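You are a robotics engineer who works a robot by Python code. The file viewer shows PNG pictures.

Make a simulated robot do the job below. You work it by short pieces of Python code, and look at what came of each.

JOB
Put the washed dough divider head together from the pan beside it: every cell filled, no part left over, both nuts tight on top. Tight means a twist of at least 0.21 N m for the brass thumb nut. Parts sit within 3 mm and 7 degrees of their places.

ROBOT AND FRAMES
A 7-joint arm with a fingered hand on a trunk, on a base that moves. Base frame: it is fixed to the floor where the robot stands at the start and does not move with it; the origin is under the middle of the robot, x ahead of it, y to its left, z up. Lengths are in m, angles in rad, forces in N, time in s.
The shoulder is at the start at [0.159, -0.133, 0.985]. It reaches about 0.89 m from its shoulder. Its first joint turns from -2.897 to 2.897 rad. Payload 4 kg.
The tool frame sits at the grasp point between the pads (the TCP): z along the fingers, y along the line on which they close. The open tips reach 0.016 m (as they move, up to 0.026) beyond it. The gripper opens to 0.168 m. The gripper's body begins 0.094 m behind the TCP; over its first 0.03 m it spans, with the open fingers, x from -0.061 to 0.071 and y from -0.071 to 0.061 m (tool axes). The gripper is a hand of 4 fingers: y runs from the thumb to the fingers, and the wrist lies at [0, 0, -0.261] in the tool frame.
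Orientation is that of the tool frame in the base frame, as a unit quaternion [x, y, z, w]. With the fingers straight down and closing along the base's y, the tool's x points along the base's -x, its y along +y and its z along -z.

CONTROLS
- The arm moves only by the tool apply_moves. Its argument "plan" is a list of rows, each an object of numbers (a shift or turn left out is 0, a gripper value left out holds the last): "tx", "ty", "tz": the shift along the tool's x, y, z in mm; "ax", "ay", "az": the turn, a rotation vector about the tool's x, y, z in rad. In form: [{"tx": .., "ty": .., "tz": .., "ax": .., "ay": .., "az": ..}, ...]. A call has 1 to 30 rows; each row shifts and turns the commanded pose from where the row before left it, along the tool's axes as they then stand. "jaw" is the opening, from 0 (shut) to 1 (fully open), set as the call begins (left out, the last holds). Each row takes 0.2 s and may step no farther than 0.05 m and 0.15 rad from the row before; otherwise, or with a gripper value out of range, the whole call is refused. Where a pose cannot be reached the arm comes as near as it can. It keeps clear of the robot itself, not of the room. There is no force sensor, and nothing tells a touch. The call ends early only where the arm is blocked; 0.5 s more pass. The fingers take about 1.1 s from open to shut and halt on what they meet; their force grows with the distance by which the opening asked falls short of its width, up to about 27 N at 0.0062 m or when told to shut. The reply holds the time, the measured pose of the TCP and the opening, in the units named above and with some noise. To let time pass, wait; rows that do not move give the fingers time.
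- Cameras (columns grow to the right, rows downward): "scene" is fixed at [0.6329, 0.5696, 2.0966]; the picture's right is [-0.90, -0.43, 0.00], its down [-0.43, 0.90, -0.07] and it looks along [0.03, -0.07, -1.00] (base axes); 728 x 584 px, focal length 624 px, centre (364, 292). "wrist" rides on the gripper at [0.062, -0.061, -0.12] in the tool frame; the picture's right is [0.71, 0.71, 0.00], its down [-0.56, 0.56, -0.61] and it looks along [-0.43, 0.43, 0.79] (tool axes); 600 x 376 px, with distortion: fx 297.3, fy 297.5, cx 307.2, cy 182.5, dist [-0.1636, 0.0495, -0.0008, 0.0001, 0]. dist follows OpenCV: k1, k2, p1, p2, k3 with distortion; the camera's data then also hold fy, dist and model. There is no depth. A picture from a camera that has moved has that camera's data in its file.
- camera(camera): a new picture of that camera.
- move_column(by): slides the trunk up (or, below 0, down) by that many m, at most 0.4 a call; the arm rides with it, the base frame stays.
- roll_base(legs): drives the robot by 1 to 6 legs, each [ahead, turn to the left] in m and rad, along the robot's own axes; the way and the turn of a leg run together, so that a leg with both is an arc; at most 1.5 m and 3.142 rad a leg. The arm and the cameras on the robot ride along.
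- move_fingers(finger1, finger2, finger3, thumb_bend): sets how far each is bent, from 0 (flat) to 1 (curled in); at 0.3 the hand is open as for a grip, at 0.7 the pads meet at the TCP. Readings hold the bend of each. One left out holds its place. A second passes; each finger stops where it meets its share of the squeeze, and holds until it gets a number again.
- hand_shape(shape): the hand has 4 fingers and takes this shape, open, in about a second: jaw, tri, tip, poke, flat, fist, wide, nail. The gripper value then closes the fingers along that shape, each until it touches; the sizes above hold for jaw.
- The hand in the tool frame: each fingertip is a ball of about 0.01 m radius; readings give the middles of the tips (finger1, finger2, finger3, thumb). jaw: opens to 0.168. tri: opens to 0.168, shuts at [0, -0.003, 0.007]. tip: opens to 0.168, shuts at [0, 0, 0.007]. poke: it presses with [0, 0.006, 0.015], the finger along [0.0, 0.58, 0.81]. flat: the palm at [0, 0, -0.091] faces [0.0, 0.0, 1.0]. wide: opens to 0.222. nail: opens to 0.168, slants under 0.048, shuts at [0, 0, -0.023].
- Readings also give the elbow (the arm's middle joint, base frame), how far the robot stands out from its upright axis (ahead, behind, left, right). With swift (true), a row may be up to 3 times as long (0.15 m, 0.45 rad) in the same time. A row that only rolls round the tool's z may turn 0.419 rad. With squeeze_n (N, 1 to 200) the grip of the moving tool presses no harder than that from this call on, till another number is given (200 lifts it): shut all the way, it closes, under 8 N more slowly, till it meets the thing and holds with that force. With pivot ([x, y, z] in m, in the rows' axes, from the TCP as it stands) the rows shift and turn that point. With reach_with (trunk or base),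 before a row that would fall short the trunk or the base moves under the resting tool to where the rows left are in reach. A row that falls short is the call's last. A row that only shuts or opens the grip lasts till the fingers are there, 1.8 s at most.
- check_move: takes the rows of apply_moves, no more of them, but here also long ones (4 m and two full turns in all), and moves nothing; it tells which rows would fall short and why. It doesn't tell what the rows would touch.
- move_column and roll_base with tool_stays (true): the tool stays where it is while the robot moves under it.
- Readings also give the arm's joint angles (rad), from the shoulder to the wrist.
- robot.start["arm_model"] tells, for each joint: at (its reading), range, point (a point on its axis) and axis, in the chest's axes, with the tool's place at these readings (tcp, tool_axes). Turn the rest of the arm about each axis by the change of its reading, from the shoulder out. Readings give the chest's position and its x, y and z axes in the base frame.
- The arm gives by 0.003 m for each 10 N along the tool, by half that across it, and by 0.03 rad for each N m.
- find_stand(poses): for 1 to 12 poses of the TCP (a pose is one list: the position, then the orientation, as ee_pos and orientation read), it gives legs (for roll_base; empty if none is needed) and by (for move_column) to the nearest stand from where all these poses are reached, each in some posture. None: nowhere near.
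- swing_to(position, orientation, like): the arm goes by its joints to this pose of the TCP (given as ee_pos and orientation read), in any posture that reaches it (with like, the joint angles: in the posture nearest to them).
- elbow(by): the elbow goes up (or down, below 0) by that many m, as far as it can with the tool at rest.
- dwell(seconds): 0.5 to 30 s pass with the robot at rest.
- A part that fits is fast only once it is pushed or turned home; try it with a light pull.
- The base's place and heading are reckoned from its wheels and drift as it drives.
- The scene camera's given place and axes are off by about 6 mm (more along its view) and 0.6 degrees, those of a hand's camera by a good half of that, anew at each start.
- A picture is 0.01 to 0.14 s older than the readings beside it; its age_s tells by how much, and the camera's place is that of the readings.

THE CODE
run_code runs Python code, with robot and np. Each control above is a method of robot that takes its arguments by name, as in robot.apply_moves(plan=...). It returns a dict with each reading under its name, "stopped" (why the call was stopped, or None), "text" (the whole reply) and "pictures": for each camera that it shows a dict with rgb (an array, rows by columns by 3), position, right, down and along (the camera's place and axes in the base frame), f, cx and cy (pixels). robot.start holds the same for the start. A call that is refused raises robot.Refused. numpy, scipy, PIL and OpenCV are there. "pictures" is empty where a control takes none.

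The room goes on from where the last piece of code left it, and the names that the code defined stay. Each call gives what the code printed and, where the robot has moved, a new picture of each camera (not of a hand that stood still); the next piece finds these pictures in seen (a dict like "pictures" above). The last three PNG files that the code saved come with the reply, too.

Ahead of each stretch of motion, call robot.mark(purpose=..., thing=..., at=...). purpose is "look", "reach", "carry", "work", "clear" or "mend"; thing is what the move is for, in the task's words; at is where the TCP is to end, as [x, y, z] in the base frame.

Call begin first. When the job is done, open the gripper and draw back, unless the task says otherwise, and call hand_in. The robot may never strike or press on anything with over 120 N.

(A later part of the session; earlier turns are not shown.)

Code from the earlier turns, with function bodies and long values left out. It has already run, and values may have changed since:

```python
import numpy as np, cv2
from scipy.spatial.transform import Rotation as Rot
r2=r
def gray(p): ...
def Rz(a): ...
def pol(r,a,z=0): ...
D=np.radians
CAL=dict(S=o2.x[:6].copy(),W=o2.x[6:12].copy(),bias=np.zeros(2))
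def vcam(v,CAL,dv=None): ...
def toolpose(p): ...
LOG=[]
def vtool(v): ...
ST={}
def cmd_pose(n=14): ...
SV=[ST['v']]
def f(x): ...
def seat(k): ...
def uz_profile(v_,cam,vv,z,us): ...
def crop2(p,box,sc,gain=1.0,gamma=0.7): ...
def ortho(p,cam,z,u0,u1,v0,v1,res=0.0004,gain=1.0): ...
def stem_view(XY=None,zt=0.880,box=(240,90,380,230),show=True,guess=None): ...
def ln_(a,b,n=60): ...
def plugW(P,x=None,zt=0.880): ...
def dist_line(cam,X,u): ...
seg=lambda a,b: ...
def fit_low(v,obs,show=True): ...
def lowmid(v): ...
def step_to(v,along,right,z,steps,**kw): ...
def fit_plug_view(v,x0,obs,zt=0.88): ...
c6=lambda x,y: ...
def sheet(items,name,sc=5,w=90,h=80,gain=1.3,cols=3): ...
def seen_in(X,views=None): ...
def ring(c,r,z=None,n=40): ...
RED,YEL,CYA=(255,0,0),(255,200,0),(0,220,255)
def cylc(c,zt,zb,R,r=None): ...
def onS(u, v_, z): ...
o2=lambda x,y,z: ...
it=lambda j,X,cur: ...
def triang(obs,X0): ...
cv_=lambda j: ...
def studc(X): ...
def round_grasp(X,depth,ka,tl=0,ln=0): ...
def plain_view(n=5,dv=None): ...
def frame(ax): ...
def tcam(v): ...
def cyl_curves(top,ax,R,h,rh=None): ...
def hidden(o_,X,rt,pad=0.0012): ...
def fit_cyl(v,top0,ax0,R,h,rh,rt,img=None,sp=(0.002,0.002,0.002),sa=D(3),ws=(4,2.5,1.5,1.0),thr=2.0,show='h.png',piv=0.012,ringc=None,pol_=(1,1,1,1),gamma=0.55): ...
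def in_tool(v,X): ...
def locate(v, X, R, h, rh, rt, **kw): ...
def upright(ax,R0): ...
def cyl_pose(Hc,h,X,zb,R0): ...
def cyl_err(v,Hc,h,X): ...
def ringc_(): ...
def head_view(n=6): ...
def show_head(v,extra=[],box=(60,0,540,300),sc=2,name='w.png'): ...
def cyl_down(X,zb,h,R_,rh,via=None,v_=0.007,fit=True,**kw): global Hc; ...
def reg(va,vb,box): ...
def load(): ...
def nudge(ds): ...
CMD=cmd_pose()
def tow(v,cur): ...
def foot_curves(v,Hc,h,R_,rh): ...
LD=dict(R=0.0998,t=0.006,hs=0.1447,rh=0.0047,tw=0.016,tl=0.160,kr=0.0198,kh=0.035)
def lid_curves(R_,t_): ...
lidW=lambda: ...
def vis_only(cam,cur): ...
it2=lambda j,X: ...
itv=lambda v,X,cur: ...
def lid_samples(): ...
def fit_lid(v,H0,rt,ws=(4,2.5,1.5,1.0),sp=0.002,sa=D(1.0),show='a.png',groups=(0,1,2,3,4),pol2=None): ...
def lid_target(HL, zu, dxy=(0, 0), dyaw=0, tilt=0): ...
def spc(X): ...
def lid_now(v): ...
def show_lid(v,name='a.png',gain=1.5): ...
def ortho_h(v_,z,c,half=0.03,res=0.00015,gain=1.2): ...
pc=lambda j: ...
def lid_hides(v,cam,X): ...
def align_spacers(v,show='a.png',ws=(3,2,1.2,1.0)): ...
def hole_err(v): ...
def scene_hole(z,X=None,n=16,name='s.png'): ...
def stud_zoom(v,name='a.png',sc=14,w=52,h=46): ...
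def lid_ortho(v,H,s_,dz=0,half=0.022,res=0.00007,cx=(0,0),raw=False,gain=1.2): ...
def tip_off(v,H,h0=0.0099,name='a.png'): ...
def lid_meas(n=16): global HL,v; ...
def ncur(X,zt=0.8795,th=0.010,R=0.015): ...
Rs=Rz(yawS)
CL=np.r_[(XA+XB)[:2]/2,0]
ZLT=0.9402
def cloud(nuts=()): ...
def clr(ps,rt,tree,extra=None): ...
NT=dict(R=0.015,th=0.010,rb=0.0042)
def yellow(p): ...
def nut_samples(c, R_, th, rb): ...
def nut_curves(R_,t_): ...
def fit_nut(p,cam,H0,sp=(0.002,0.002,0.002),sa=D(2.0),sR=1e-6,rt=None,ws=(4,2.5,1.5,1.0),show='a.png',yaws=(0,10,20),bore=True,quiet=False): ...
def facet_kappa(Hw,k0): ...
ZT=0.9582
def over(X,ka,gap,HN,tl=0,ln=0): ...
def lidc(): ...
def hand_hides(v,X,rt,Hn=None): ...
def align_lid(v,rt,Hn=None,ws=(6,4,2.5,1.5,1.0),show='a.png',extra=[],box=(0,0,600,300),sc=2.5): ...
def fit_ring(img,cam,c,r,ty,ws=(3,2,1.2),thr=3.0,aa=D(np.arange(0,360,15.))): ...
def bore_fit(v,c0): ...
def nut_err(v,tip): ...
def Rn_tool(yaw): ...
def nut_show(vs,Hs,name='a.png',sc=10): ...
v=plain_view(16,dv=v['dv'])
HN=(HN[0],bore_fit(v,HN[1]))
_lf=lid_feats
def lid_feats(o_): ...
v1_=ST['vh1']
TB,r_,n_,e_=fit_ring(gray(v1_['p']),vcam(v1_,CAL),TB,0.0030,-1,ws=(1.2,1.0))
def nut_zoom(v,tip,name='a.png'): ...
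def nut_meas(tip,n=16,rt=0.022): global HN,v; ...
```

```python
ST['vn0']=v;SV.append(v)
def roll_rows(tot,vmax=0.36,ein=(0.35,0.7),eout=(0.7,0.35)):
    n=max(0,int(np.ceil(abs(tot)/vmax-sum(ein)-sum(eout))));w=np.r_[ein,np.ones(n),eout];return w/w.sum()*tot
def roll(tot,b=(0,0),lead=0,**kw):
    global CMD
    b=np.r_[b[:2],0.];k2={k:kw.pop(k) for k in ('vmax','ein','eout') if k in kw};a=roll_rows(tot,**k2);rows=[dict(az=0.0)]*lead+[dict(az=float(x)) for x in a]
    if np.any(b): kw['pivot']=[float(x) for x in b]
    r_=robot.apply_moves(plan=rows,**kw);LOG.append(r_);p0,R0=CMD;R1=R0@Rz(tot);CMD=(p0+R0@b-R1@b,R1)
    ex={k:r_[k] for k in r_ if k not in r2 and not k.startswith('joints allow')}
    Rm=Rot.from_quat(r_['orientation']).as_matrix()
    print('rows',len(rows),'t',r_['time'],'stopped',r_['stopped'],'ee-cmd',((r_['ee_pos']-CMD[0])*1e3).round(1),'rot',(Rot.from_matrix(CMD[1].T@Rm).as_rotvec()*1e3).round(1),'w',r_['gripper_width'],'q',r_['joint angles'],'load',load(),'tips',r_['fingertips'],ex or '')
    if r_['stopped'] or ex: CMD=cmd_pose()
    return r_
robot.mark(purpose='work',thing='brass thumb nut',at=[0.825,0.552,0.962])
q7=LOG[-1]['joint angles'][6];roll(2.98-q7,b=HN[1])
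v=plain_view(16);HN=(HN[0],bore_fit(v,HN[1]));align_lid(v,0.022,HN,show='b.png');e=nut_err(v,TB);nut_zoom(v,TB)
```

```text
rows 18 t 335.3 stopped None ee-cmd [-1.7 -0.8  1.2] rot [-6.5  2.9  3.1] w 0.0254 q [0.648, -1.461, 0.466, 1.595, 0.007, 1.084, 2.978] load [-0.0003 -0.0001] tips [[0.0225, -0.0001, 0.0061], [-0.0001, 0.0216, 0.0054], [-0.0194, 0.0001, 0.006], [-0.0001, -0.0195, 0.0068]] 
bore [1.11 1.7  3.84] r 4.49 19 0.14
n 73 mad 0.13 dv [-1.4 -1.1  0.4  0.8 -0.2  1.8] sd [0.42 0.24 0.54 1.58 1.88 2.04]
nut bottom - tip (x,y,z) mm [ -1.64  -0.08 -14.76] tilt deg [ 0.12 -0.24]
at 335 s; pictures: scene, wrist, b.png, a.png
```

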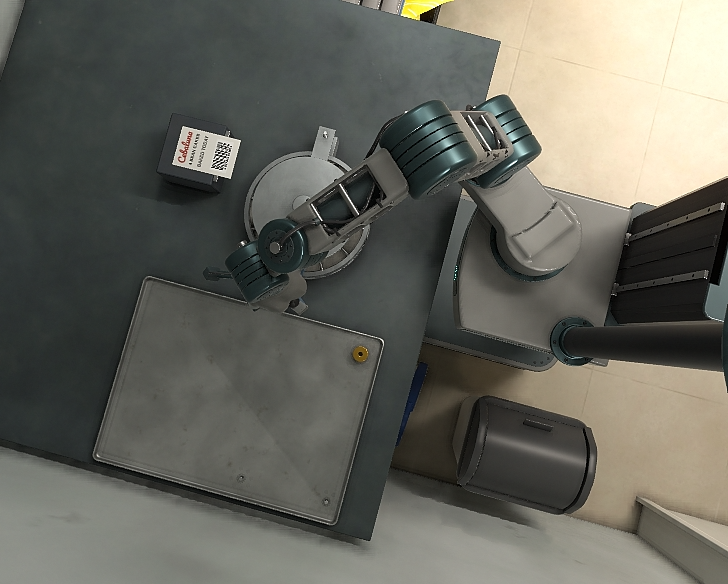

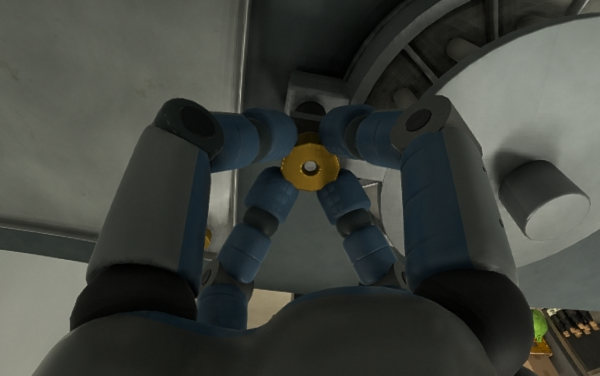

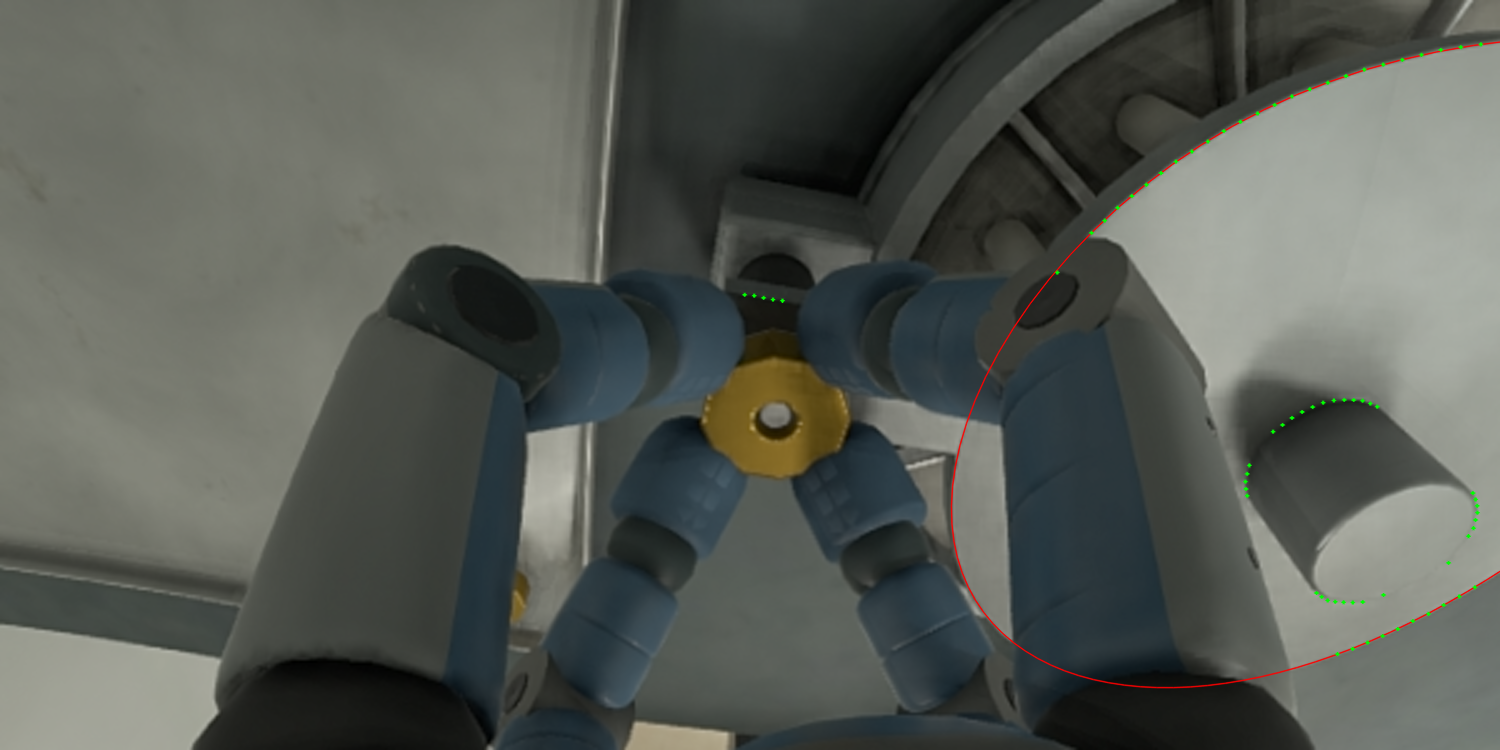

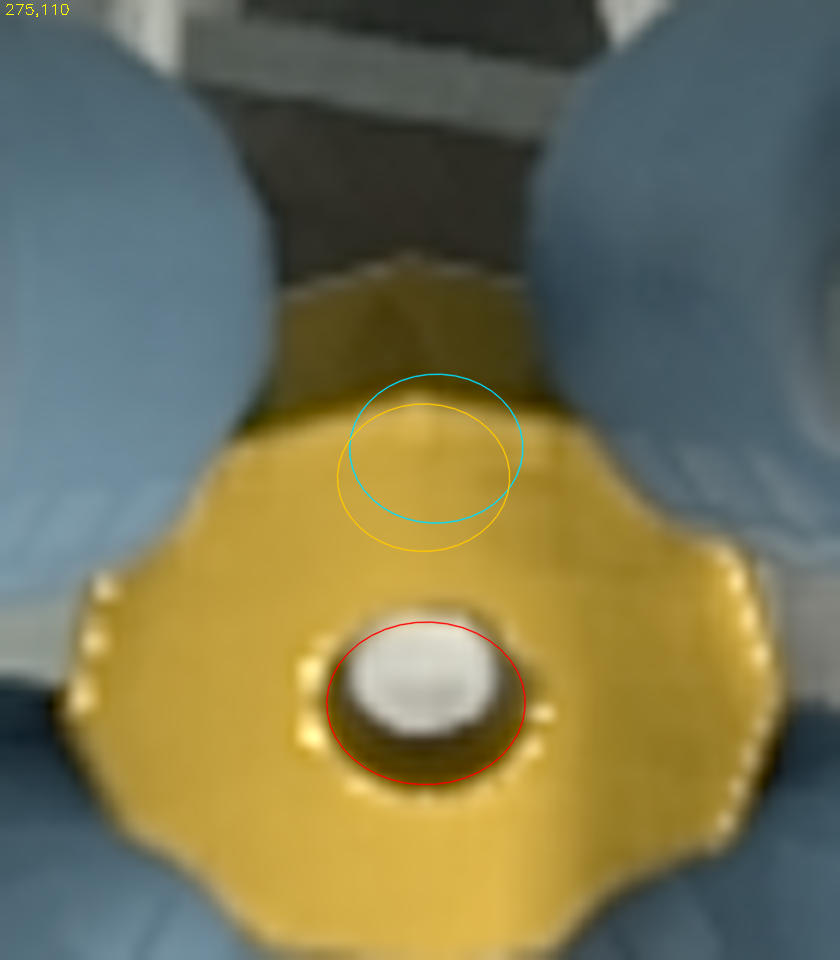

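```python
ST['vn1']=v
def turn(tot,t_first=(0,0,0),t_last=(0,0,0),lead=0,vmax=0.38,**kw):
    # roll about the tool's z; the small first and last rows also carry a shift given in the base frame (mm)
    global CMD
    s=np.sign(tot);mid=abs(tot)-2*0.14
    a=s*np.r_[0.14,roll_rows(mid,vmax,(0.72,),(0.72,)),0.14];p,R=CMD;rows=[dict(az=0.0)]*lead
    for k,x in enumerate(a):
        d=np.array(t_first if k==0 else t_last if k==len(a)-1 else (0,0,0),float);row=dict(az=float(x))
        if np.any(d): t=R.T@d;row.update(tx=float(t[0]),ty=float(t[1]),tz=float(t[2]));p=p+d*1e-3
        rows.append(row);R=R@Rz(x)
    r_=robot.apply_moves(plan=rows,**kw);LOG.append(r_);CMD=(p,R)
    ex={k:r_[k] for k in r_ if k not in r2 and not k.startswith('joints allow')}
    Rm=Rot.from_quat(r_['orientation']).as_matrix()
    print('rows',len(rows),'t',r_['time'],'stopped',r_['stopped'],'ee-cmd',((r_['ee_pos']-CMD[0])*1e3).round(1),'rot',(Rot.from_matrix(CMD[1].T@Rm).as_rotvec()*1e3).round(1),'w',r_['gripper_width'],'q',r_['joint angles'],'load',load(),'tips',r_['fingertips'],ex or '')
    if r_['stopped'] or ex: CMD=cmd_pose()
    return r_
def nut_on(tip,rt,show='a.png',n=16,dv=None,ws=(6,4,2.5,1.5,1.0)):
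    # the nut is on the stud: its height from the bore's place along the line of sight
    global v,HN
    v=plain_view(n,dv=dv);align_lid(v,rt,HN,show=None,ws=ws);pt,Rt=vtool(v);cam=vcam(v,CAL)
    c,r,n_,e_=fit_ring(gray(v['p']),cam,np.r_[tip[:2],nut_on.z],NT['rb']+0.0002,1,ws=(4,2.5,1.5),aa=np.arctan2(*(tip-cam['position'])[1::-1])+D(np.arange(-120,121,12.)))
    d=c-cam['position'];s=(tip-cam['position'])[:2]@d[:2]/(d[:2]@d[:2]);top=cam['position']+s*d
    HN=(HN[0],Rt.T@(top-pt));print('nut top - tip mm',((top-tip)*1e3).round(2),'in tool',(HN[1]*1e3).round(2),'tcp - stud',((pt-tip)*1e3).round(2),'r %.2f n %d'%(r*1e3,n_))
    if show: sheet([itv(v,top-[0,0,0.008],[(ring(top,r,top[2]),RED),(ring(tip,0.003,ZT),CYA)])],show,sc=11,w=84,h=84,cols=1,gain=1.6)
    nut_on.z=top[2];return top
nut_on.z=0.9606
pt,Rt=vtool(v);d=(TB-pt)*1e3;print(d)
turn(-D(330),t_first=(d[0]*0.7,d[1]*0.7,0),t_last=(0,0,-0.3),lead=1,jaw=0.25)
top=nut_on(TB,0.030)
```

```text
[ 1.9885 -1.9995 -4.0684]
rows 18 t 339.9 stopped None ee-cmd [-1.  -0.5 -0.6] rot [-5.6 -4.2 -1.1] w 0.0432 q [0.677, -1.478, 0.483, 1.571, -0.009, 1.089, -2.78] load [0.0001 0.0003] tips [[0.0308, 0.0003, 0.0077], [0.0005, 0.0312, 0.007], [-0.0304, 0.0005, 0.0064], [-0.0005, -0.0304, 0.0065]] 
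n 49 mad 0.21 dv [-2.8 -1.7  1.2 -0.1  0.2 -7.6] sd [0.33 0.3  0.46 1.86 1.72 2.05]
nut top - tip mm [0.03 0.19 2.53] in tool [0.61 1.14 0.55] tcp - stud [0.61 1.35 3.08] r 4.40 n 21
at 340 s; pictures: scene, wrist, a.png
```

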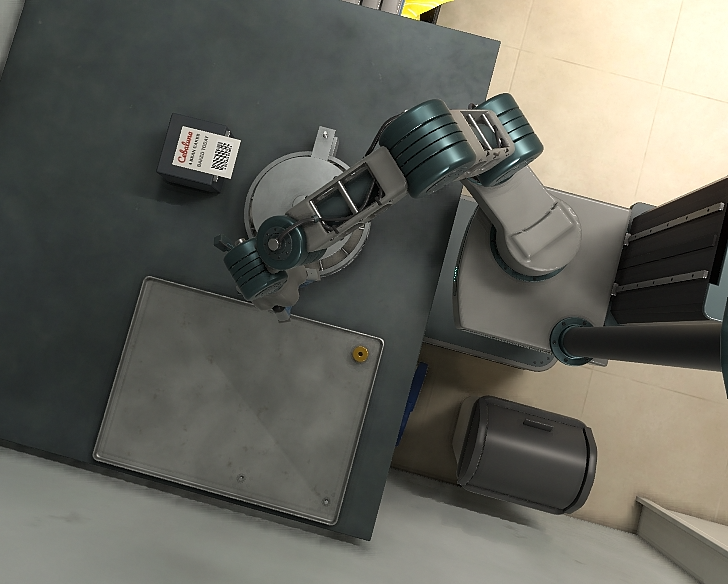

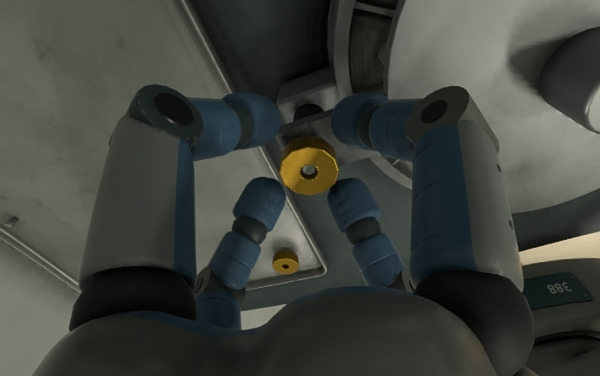

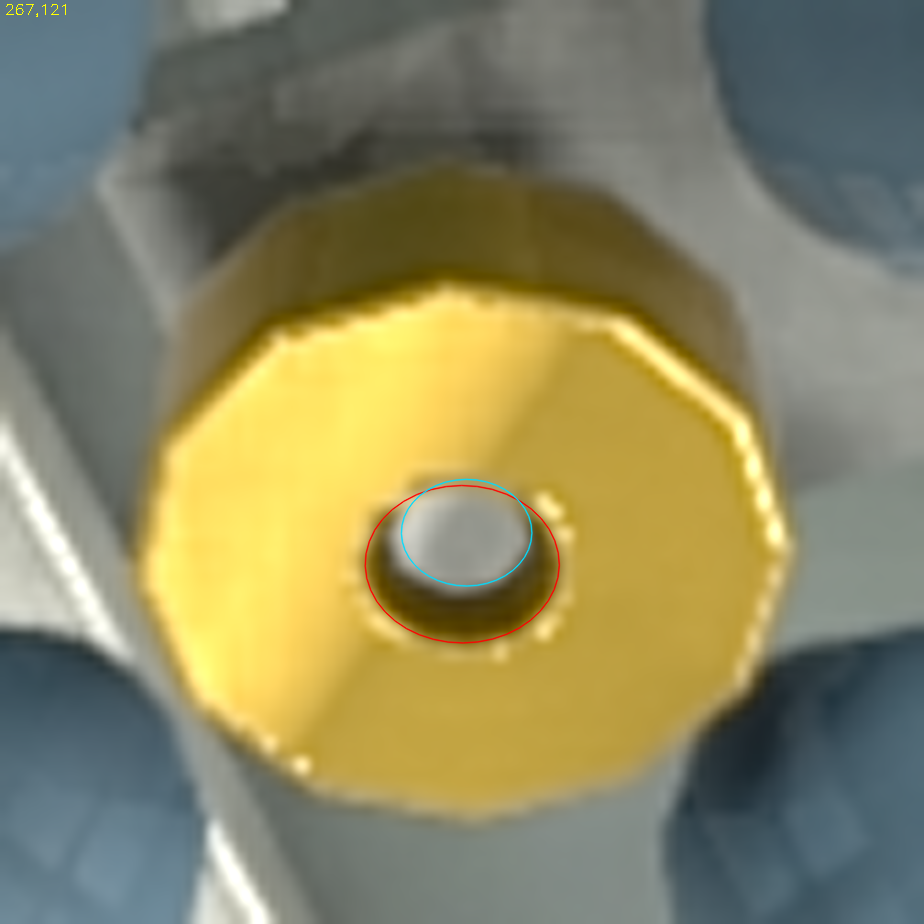

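```python
turn(D(330),t_first=(-0.3,-0.8,-0.4),lead=1,jaw=0.0)
top=nut_on(TB,0.022)
```

```text
rows 18 t 345.0 stopped None ee-cmd [-0.8  0.5 -0.6] rot [-3.4 -1.9 -0.8] w 0.0237 q [0.642, -1.447, 0.466, 1.607, -0.002, 1.072, 2.976] load [0.0002 0.0004] tips [[0.0198, 0.0004, 0.0061], [0.0004, 0.0218, 0.0063], [-0.0195, 0.0008, 0.0059], [0.0005, -0.0187, 0.0062]] 
n 71 mad 0.15 dv [-1.7 -1.3  0.2  1.3 -0.1  2.3] sd [0.44 0.24 0.55 1.58 1.9  2.18]
nut top - tip mm [-0.2   0.53  1.31] in tool [ 0.73  0.97 -0.26] tcp - stud [-0.47  1.72  1.05] r 4.38 n 21
at 345 s; pictures: scene, wrist, a.png
```

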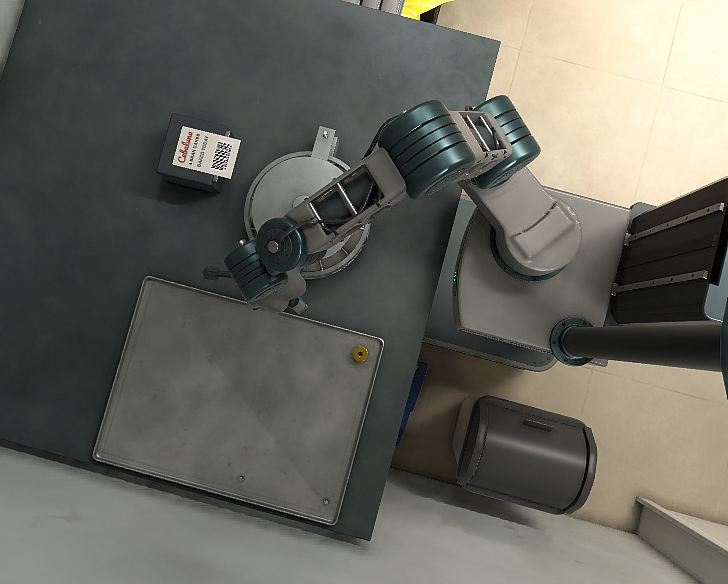

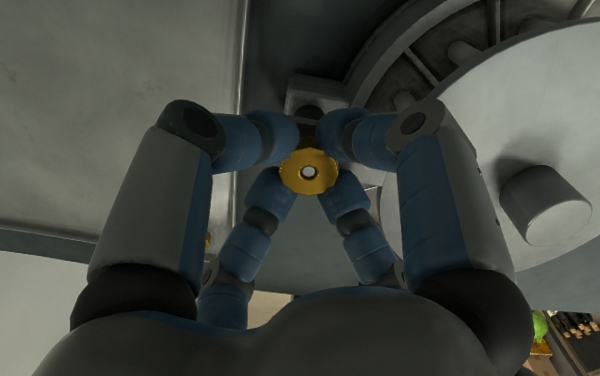

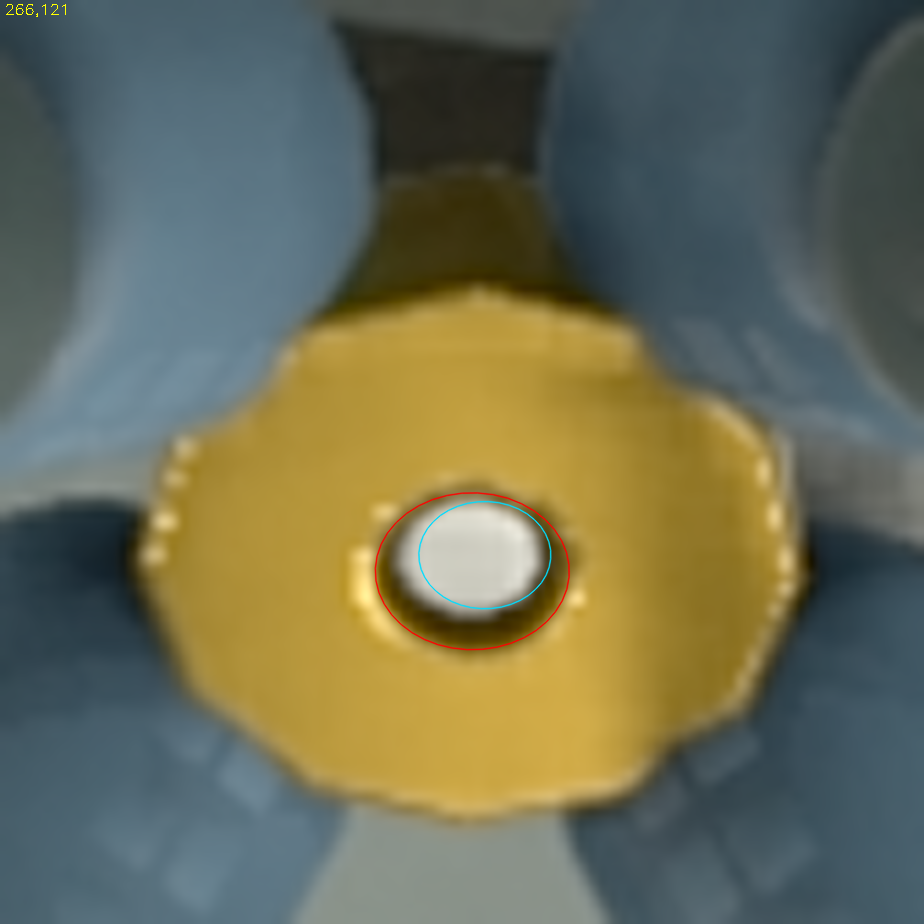

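```python
ST['vn2']=v;print(LOG[-1]['time'],LOG[-1]['joint angles'])
turn(-D(330),t_first=(0,-0.6,0.5),lead=1,jaw=0.25)
top=nut_on(TB,0.030,show='b.png');ST['vn2b']=v
```

```text
345.0 [0.642, -1.447, 0.466, 1.607, -0.002, 1.072, 2.976]
rows 18 t 349.6 stopped None ee-cmd [-0.3 -2.   0.5] rot [-2.9 -3.4 -1.1] w 0.0422 q [0.66, -1.461, 0.464, 1.593, -0.007, 1.086, -2.784] load [0.0001 0.0002] tips [[0.0303, 0.0002, 0.0061], [0.0002, 0.0306, 0.0072], [-0.0305, -0.0001, 0.0074], [-0.0006, -0.0311, 0.0069]] 
n 50 mad 0.20 dv [-2.5 -3.1  0.1  0.  -0.9 -2. ] sd [0.3  0.29 0.46 1.85 1.71 1.82]
nut top - tip mm [0.04 0.2  0.91] in tool [-0.86 -1.13  1.54] tcp - stud [-0.38 -1.16  2.44] r 4.40 n 21
at 350 s; pictures: scene, wrist, b.png
```

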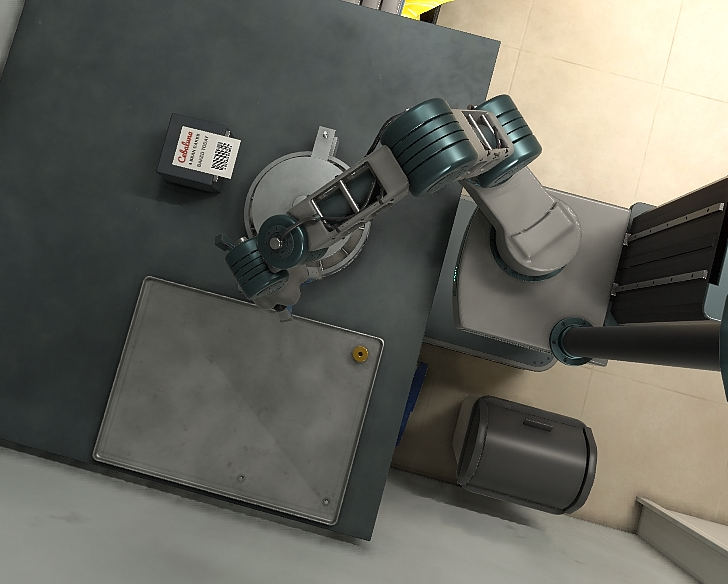

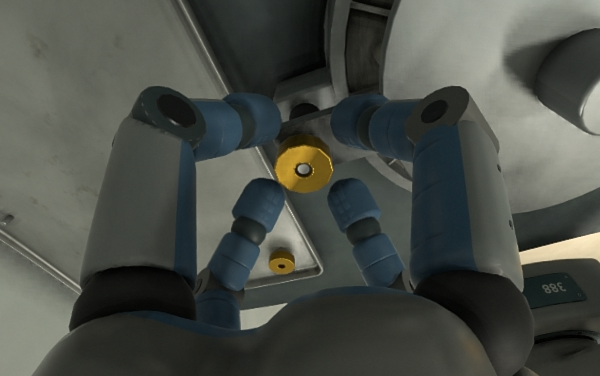

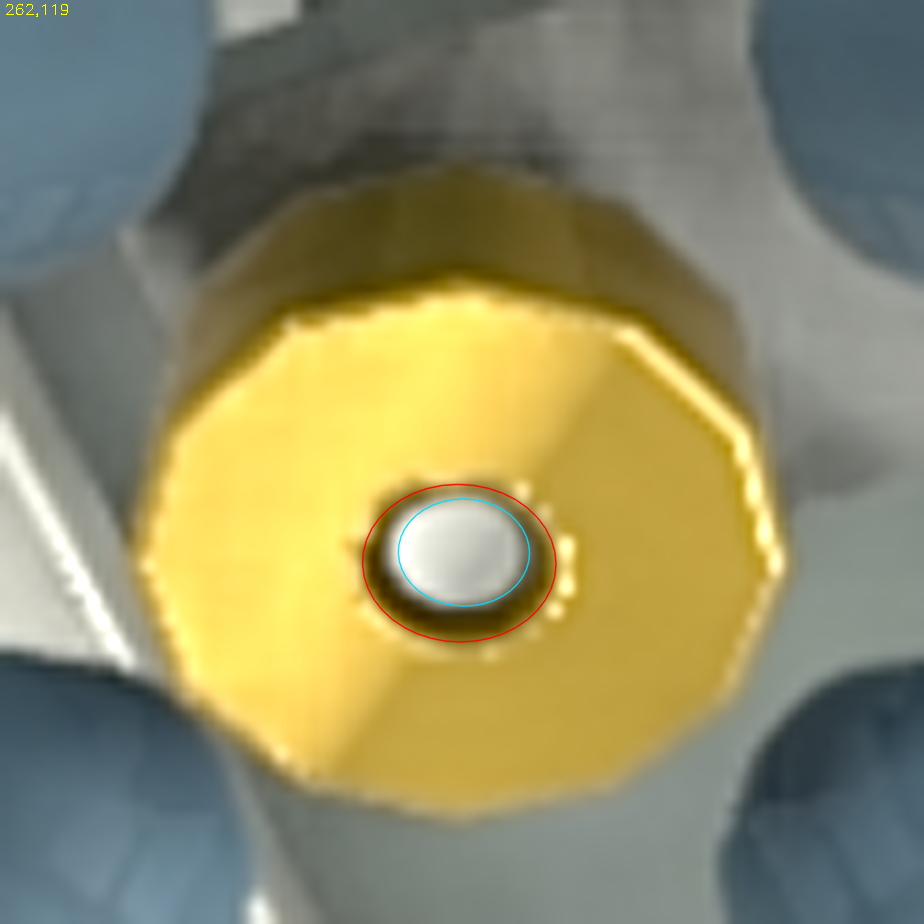

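```python
def twist(n=12):
    rs=[robot.camera(camera='wrist') for _ in range(n)]
    a=np.array([Rot.from_matrix(CMD[1].T@Rot.from_quat(r_['orientation']).as_matrix()).as_rotvec() for r_ in rs]);q=np.array([r_['joint angles'][6] for r_ in rs])
    print('lag about z mrad %.1f +- %.1f'%(a[:,2].mean()*1e3,a[:,2].std()*1e3),'q7 %.4f +- %.4f'%(q.mean(),q.std()),'time',rs[-1]['time']);return a.mean(0)
twist()
turn(D(120),t_first=(0.1,0.5,-0.4),lead=1,jaw=0.0);twist()
top=nut_on(TB,0.022)
```

```text
Traceback (most recent call last):
  File "code213", line 5, in <module>
    twist()
    ~~~~~^^
  File "code213", line 3, in twist
    a=np.array([Rot.from_matrix(CMD[1].T@Rot.from_quat(r_['orientation']).as_matrix()).as_rotvec() for r_ in rs]);q=np.array([r_['joint angles'][6] for r_ in rs])
                                                       ~~^^^^^^^^^^^^^^^
KeyError: 'orientation'
at 350 s; pictures: none, as the robot has not moved
```

```python
def twist(n=10):
    rs=[robot.camera(camera='wrist') for _ in range(n)]
    a=np.array([Rot.from_matrix(CMD[1].T@toolpose(r_['pictures']['wrist'])[1]).as_rotvec() for r_ in rs])
    print('lag about z mrad %.1f +- %.1f'%(a[:,2].mean()*1e3,a[:,2].std()*1e3));return a.mean(0)
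twist()
turn(D(120),t_first=(0.1,0.5,-0.4),lead=1,jaw=0.0);twist()
top=nut_on(TB,0.022)
```

```text
lag about z mrad -0.1 +- 0.0
rows 9 t 352.4 stopped None ee-cmd [-1.5 -1.3 -0.1] rot [-1.3  0.7  3.3] w 0.0245 q [0.667, -1.473, 0.466, 1.597, -0.003, 1.075, -0.686] load [-0.0002  0.0001] tips [[0.019, -0.0001, 0.0052], [-0.0003, 0.0209, 0.0062], [-0.0209, 0.0006, 0.0064], [0.0002, -0.02, 0.0058]] 
lag about z mrad -0.1 +- 0.0
n 39 mad 0.19 dv [ 0.7 -0.2 -0.1  0.1  0.3 -2.3] sd [0.31 0.35 0.54 1.91 1.91 2.24]
nut top - tip mm [ 1.21 -1.03  2.73] in tool [ 1.09 -1.89 -1.92] tcp - stud [2.11 0.96 0.81] r 4.25 n 21
at 352 s; pictures: scene, wrist, a.png
```

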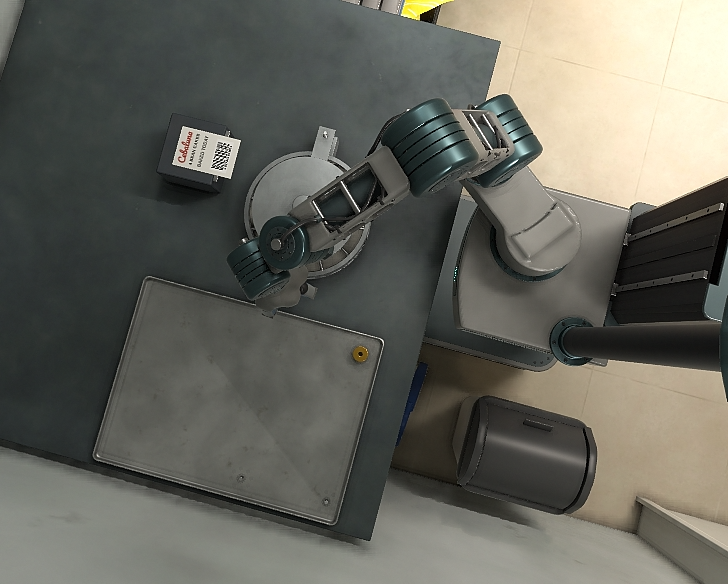

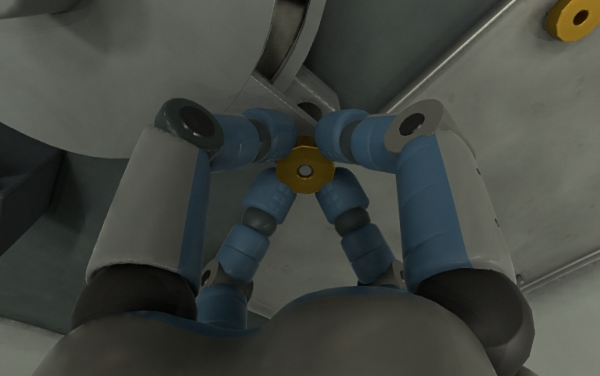

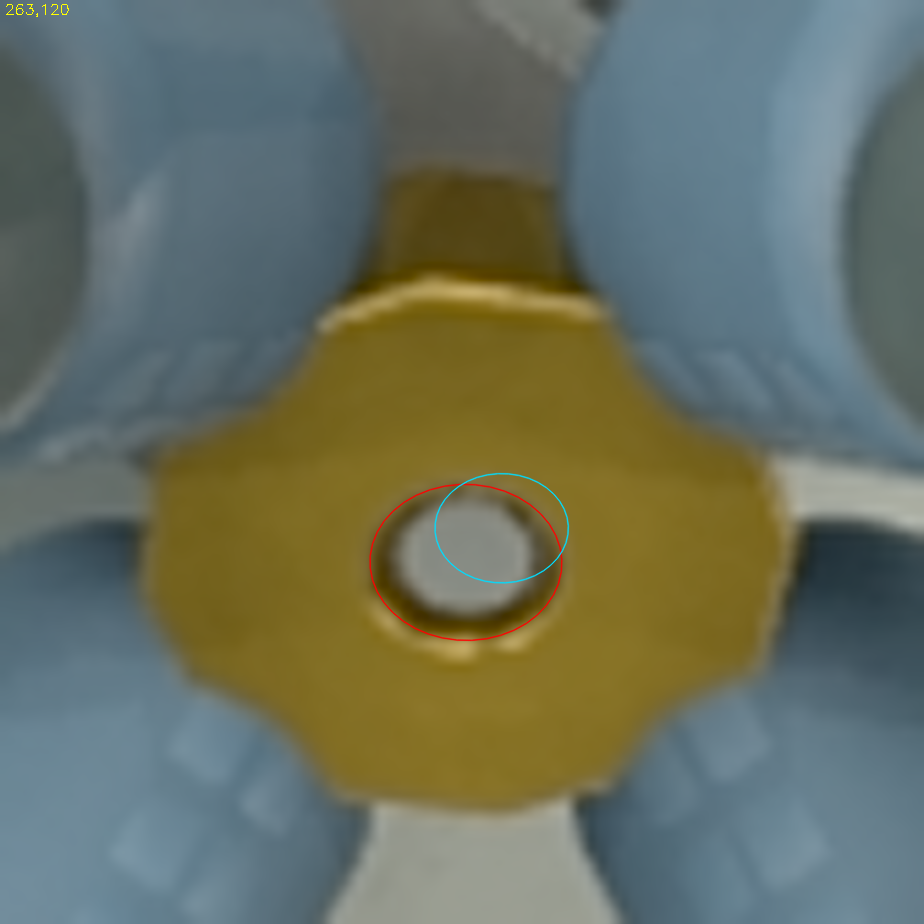

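```python
def tip_depth(v,c0=None,show='a.png'):
    cam=tcam(v);img=gray(v['p']);c0=HN[1] if c0 is None else c0;a0=np.arctan2(*(c0-cam['position'])[1::-1])
    c,r,n_,e_=fit_ring(img,cam,c0,0.0044,1,ws=(3,2,1.2),aa=a0+D(np.arange(-120,121,12.)))
    t,rt_,n2,e2=fit_ring(img,cam,c,0.0032,-1,ws=(2,1.5,1.0),aa=a0+D(np.arange(-120,121,12.)))
    d=t-cam['position'];s=(c-cam['position'])[:2]@d[:2]/(d[:2]@d[:2]);z=(cam['position']+s*d)[2]-c[2]
    print('tip under the top mm %.2f'%(z*1e3),'bore',(c*1e3).round(2),'r %.2f %.2f'%(r*1e3,rt_*1e3),n_,n2)
    if show: sheet([(v['p'],cam,c+[0,0,0.006],[(ring(c,r,c[2]),RED),(ring(t,rt_,t[2]),CYA)])],show,sc=11,w=84,h=84,cols=1,gain=1.6)
    return z,c
HN=(HN[0],np.array([0,-0.001,0.0005]));ST['vn3']=v
for k_ in ('vn2','vn2b','vn3'): tip_depth(ST[k_],show=None)
turn(D(105),t_first=(0,0,-0.3));twist()
v=plain_view(16);ST['vn4']=v;z,c=tip_depth(v)
```

```text
tip under the top mm 0.95 bore [0.47 1.27 0.5 ] r 4.39 3.03 9 21
tip under the top mm 0.86 bore [-0.31 -1.64  0.5 ] r 4.39 2.90 21 21
tip under the top mm 0.39 bore [-0.15 -0.68  0.5 ] r 4.27 2.93 21 21
rows 7 t 354.2 stopped None ee-cmd [-0.1  0.9 -1.7] rot [-2.   2.1  1.2] w 0.0245 q [0.66, -1.466, 0.468, 1.604, 0.0, 1.066, 1.145] load [-0.0001  0.0004] tips [[0.019, -0.0001, 0.0052], [-0.0003, 0.0209, 0.0062], [-0.0209, 0.0006, 0.0064], [0.0002, -0.02, 0.0058]] 
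lag about z mrad 1.0 +- 0.0
tip under the top mm 0.25 bore [-0.29 -0.72  0.5 ] r 4.37 3.01 21 21
at 354 s; pictures: scene, wrist, a.png
```

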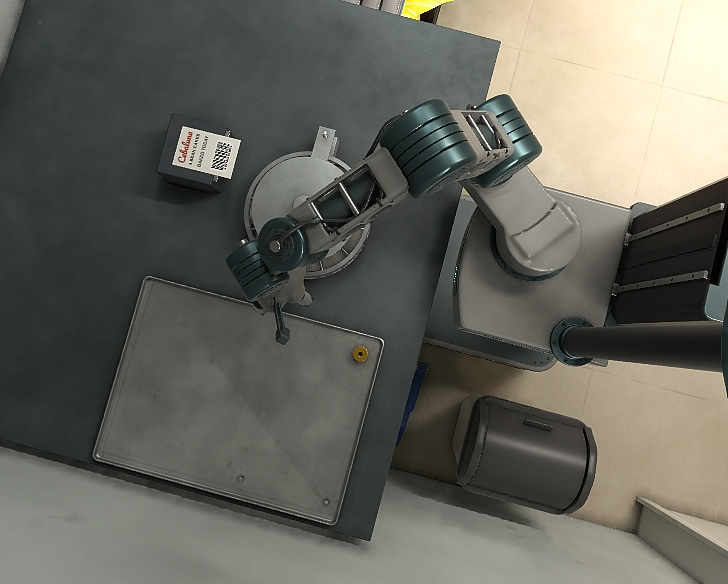

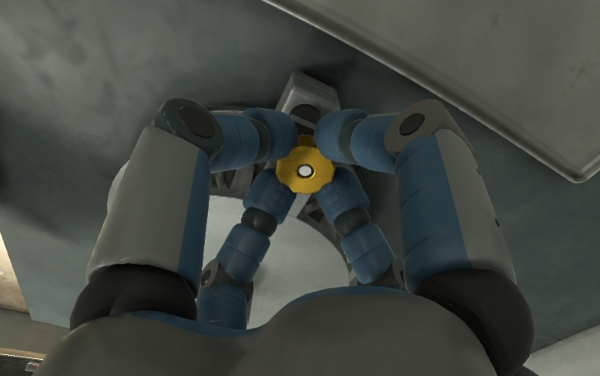

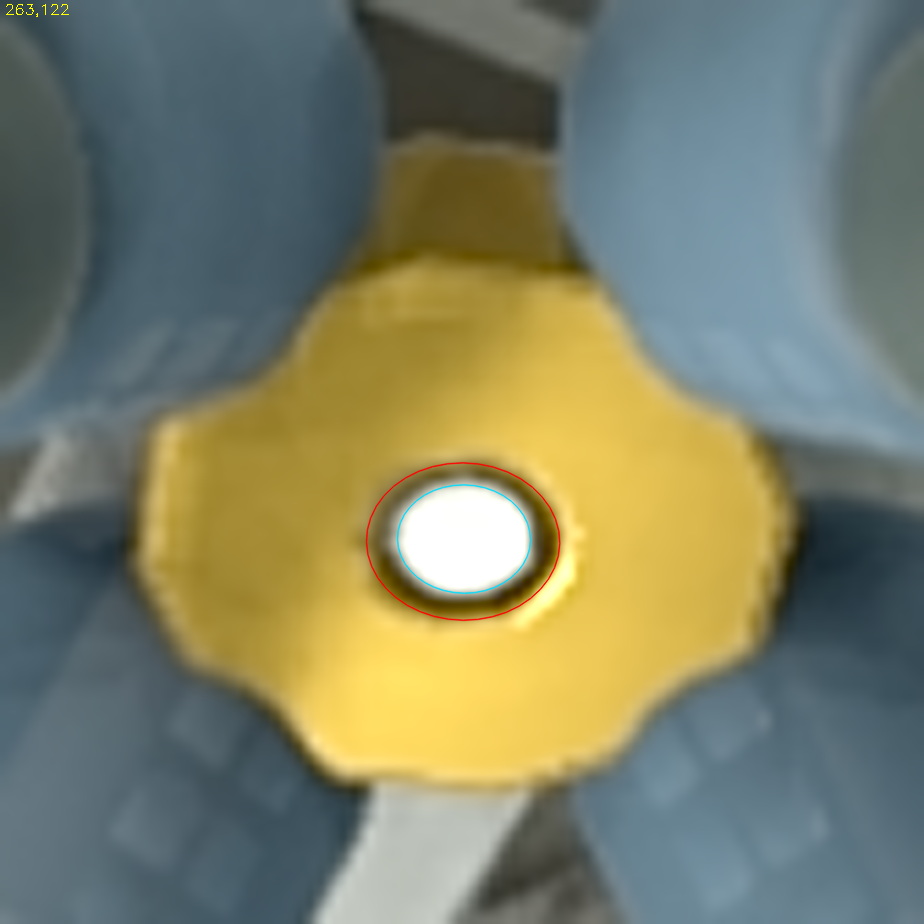

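```python
turn(D(105),t_first=(0,0,-0.2));twist()
v=plain_view(16);ST['vn5']=v;z,c=tip_depth(v)
```

```text
rows 7 t 356.4 stopped None ee-cmd [ 1.2 -1.7 -0.8] rot [ 0.1 -4.7 -1.3] w 0.0245 q [0.625, -1.424, 0.45, 1.632, -0.005, 1.061, 2.974] load [0.0002 0.0002] tips [[0.019, -0.0001, 0.0052], [-0.0003, 0.0209, 0.0062], [-0.0209, 0.0006, 0.0064], [0.0002, -0.02, 0.0058]] 
lag about z mrad -0.9 +- 0.0
tip under the top mm 0.09 bore [-0.37 -0.61  0.5 ] r 4.43 3.04 21 21
at 356 s; pictures: scene, wrist, a.png
```

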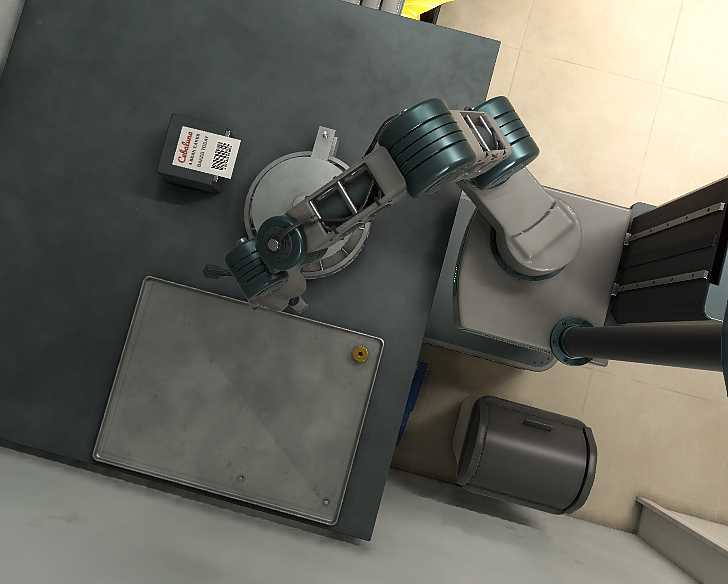

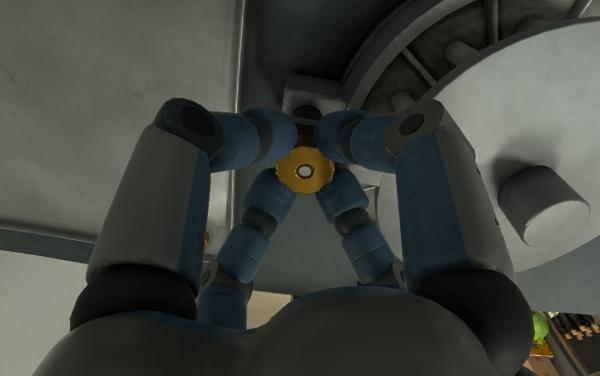

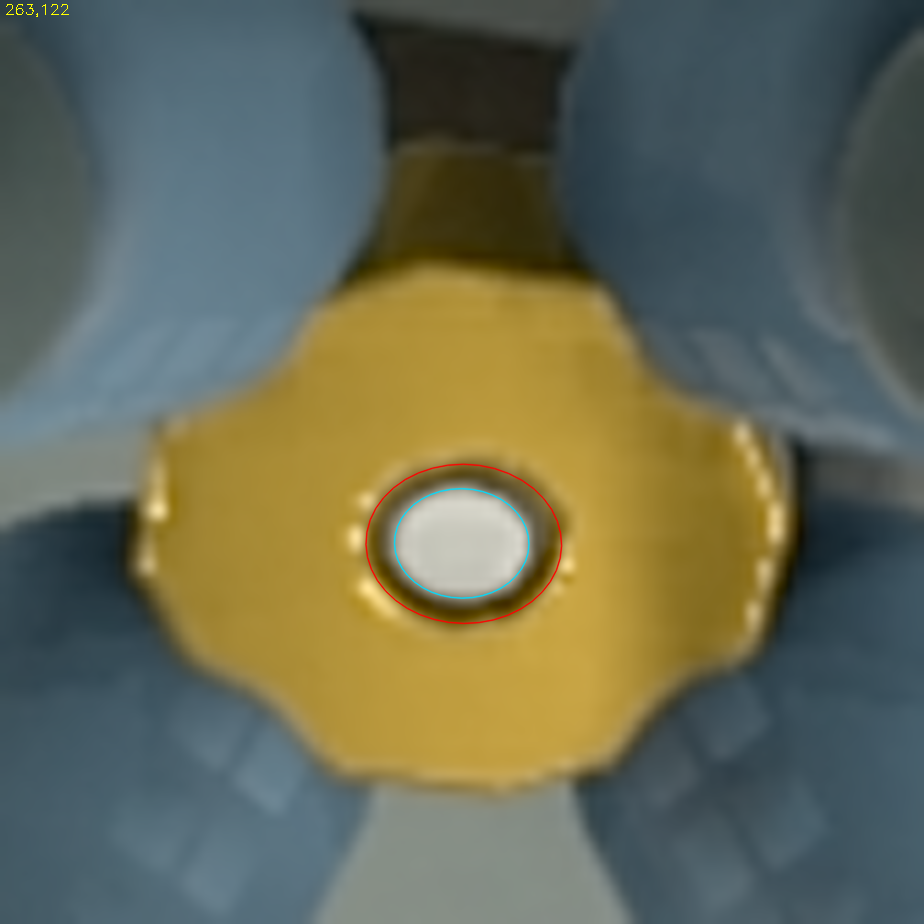

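```python
turn(-D(330),t_first=(0,0.3,1.0),lead=1,jaw=0.25);twist()
nut_on.z=0.958;top=nut_on(TB,0.030,show=None);ST['vn5b']=v;z,c=tip_depth(v)
```

```text
rows 18 t 361.8 stopped None ee-cmd [-0.6 -0.4 -1.2] rot [-2.  -1.6  1.6] w 0.0414 q [0.665, -1.47, 0.475, 1.59, -0.007, 1.077, -2.78] load [0.0001 0.0001] tips [[0.0301, -0.0006, 0.0061], [-0.0001, 0.0314, 0.0074], [-0.0295, -0.001, 0.007], [0.0004, -0.0302, 0.0068]] 
lag about z mrad -0.3 +- 0.0
n 48 mad 0.19 dv [-1.9 -1.9  0.6  0.1 -1.1  0.3] sd [0.33 0.3  0.46 1.84 1.71 2.09]
nut top - tip mm [ 0.03  0.18 -0.12] in tool [ 0.69 -0.01  2.4 ] tcp - stud [-0.38  0.73  2.29] r 4.41 n 21
tip under the top mm -0.12 bore [ 0.69 -0.02  2.4 ] r 4.41 3.03 21 21
at 362 s; pictures: scene, wrist, a.png
```

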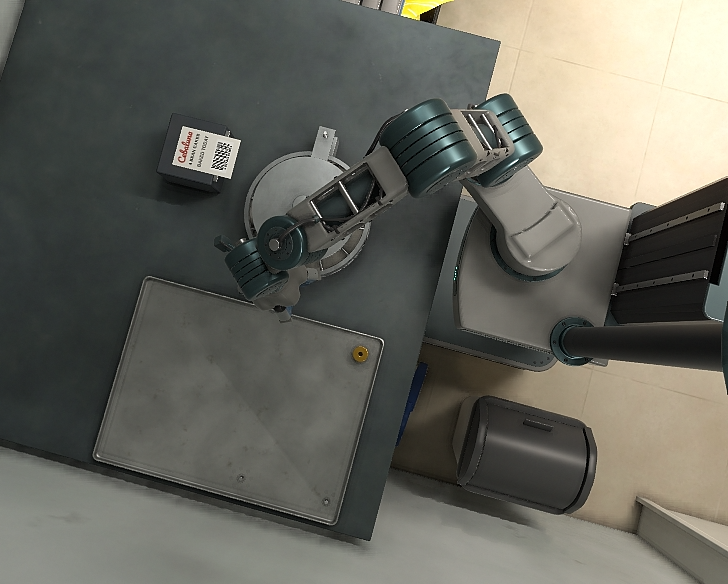

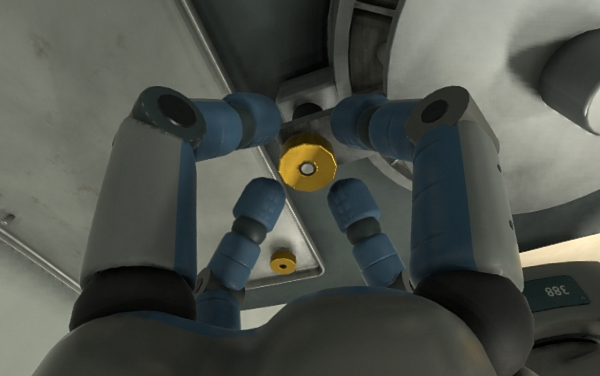

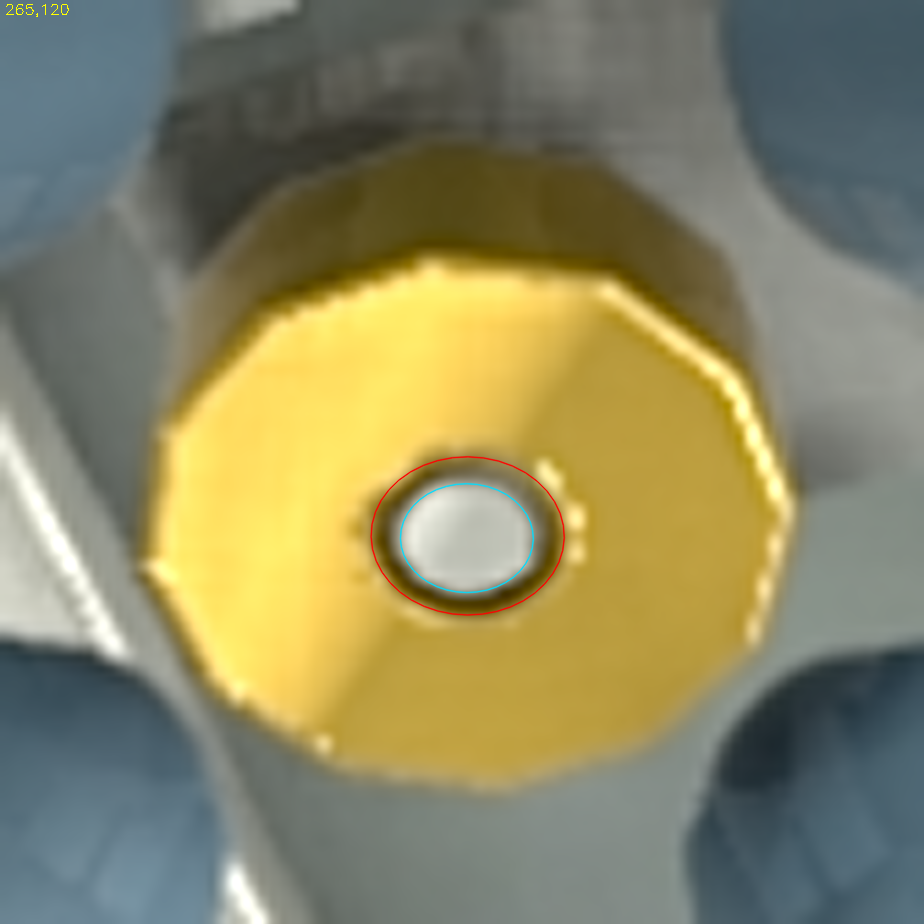

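```python
turn(D(125),t_first=(0,0,-0.2),lead=1,jaw=0.0);twist()
v=plain_view(16);ST['vn6']=v;z,c=tip_depth(v)
```

```text
rows 9 t 364.8 stopped None ee-cmd [-0.5 -2.7 -0.4] rot [4.8 0.8 4.1] w 0.0239 q [0.667, -1.475, 0.476, 1.592, 0.005, 1.077, -0.6] load [0.0001 0.    ] tips [[0.0214, 0.0002, 0.0058], [0.0005, 0.021, 0.0058], [-0.0208, 0.0009, 0.0054], [-0.0005, -0.0197, 0.0064]] 
lag about z mrad 6.3 +- 0.0
tip under the top mm -0.23 bore [-0.1   0.94  2.4 ] r 4.38 3.10 21 21
at 365 s; pictures: scene, wrist, a.png
```

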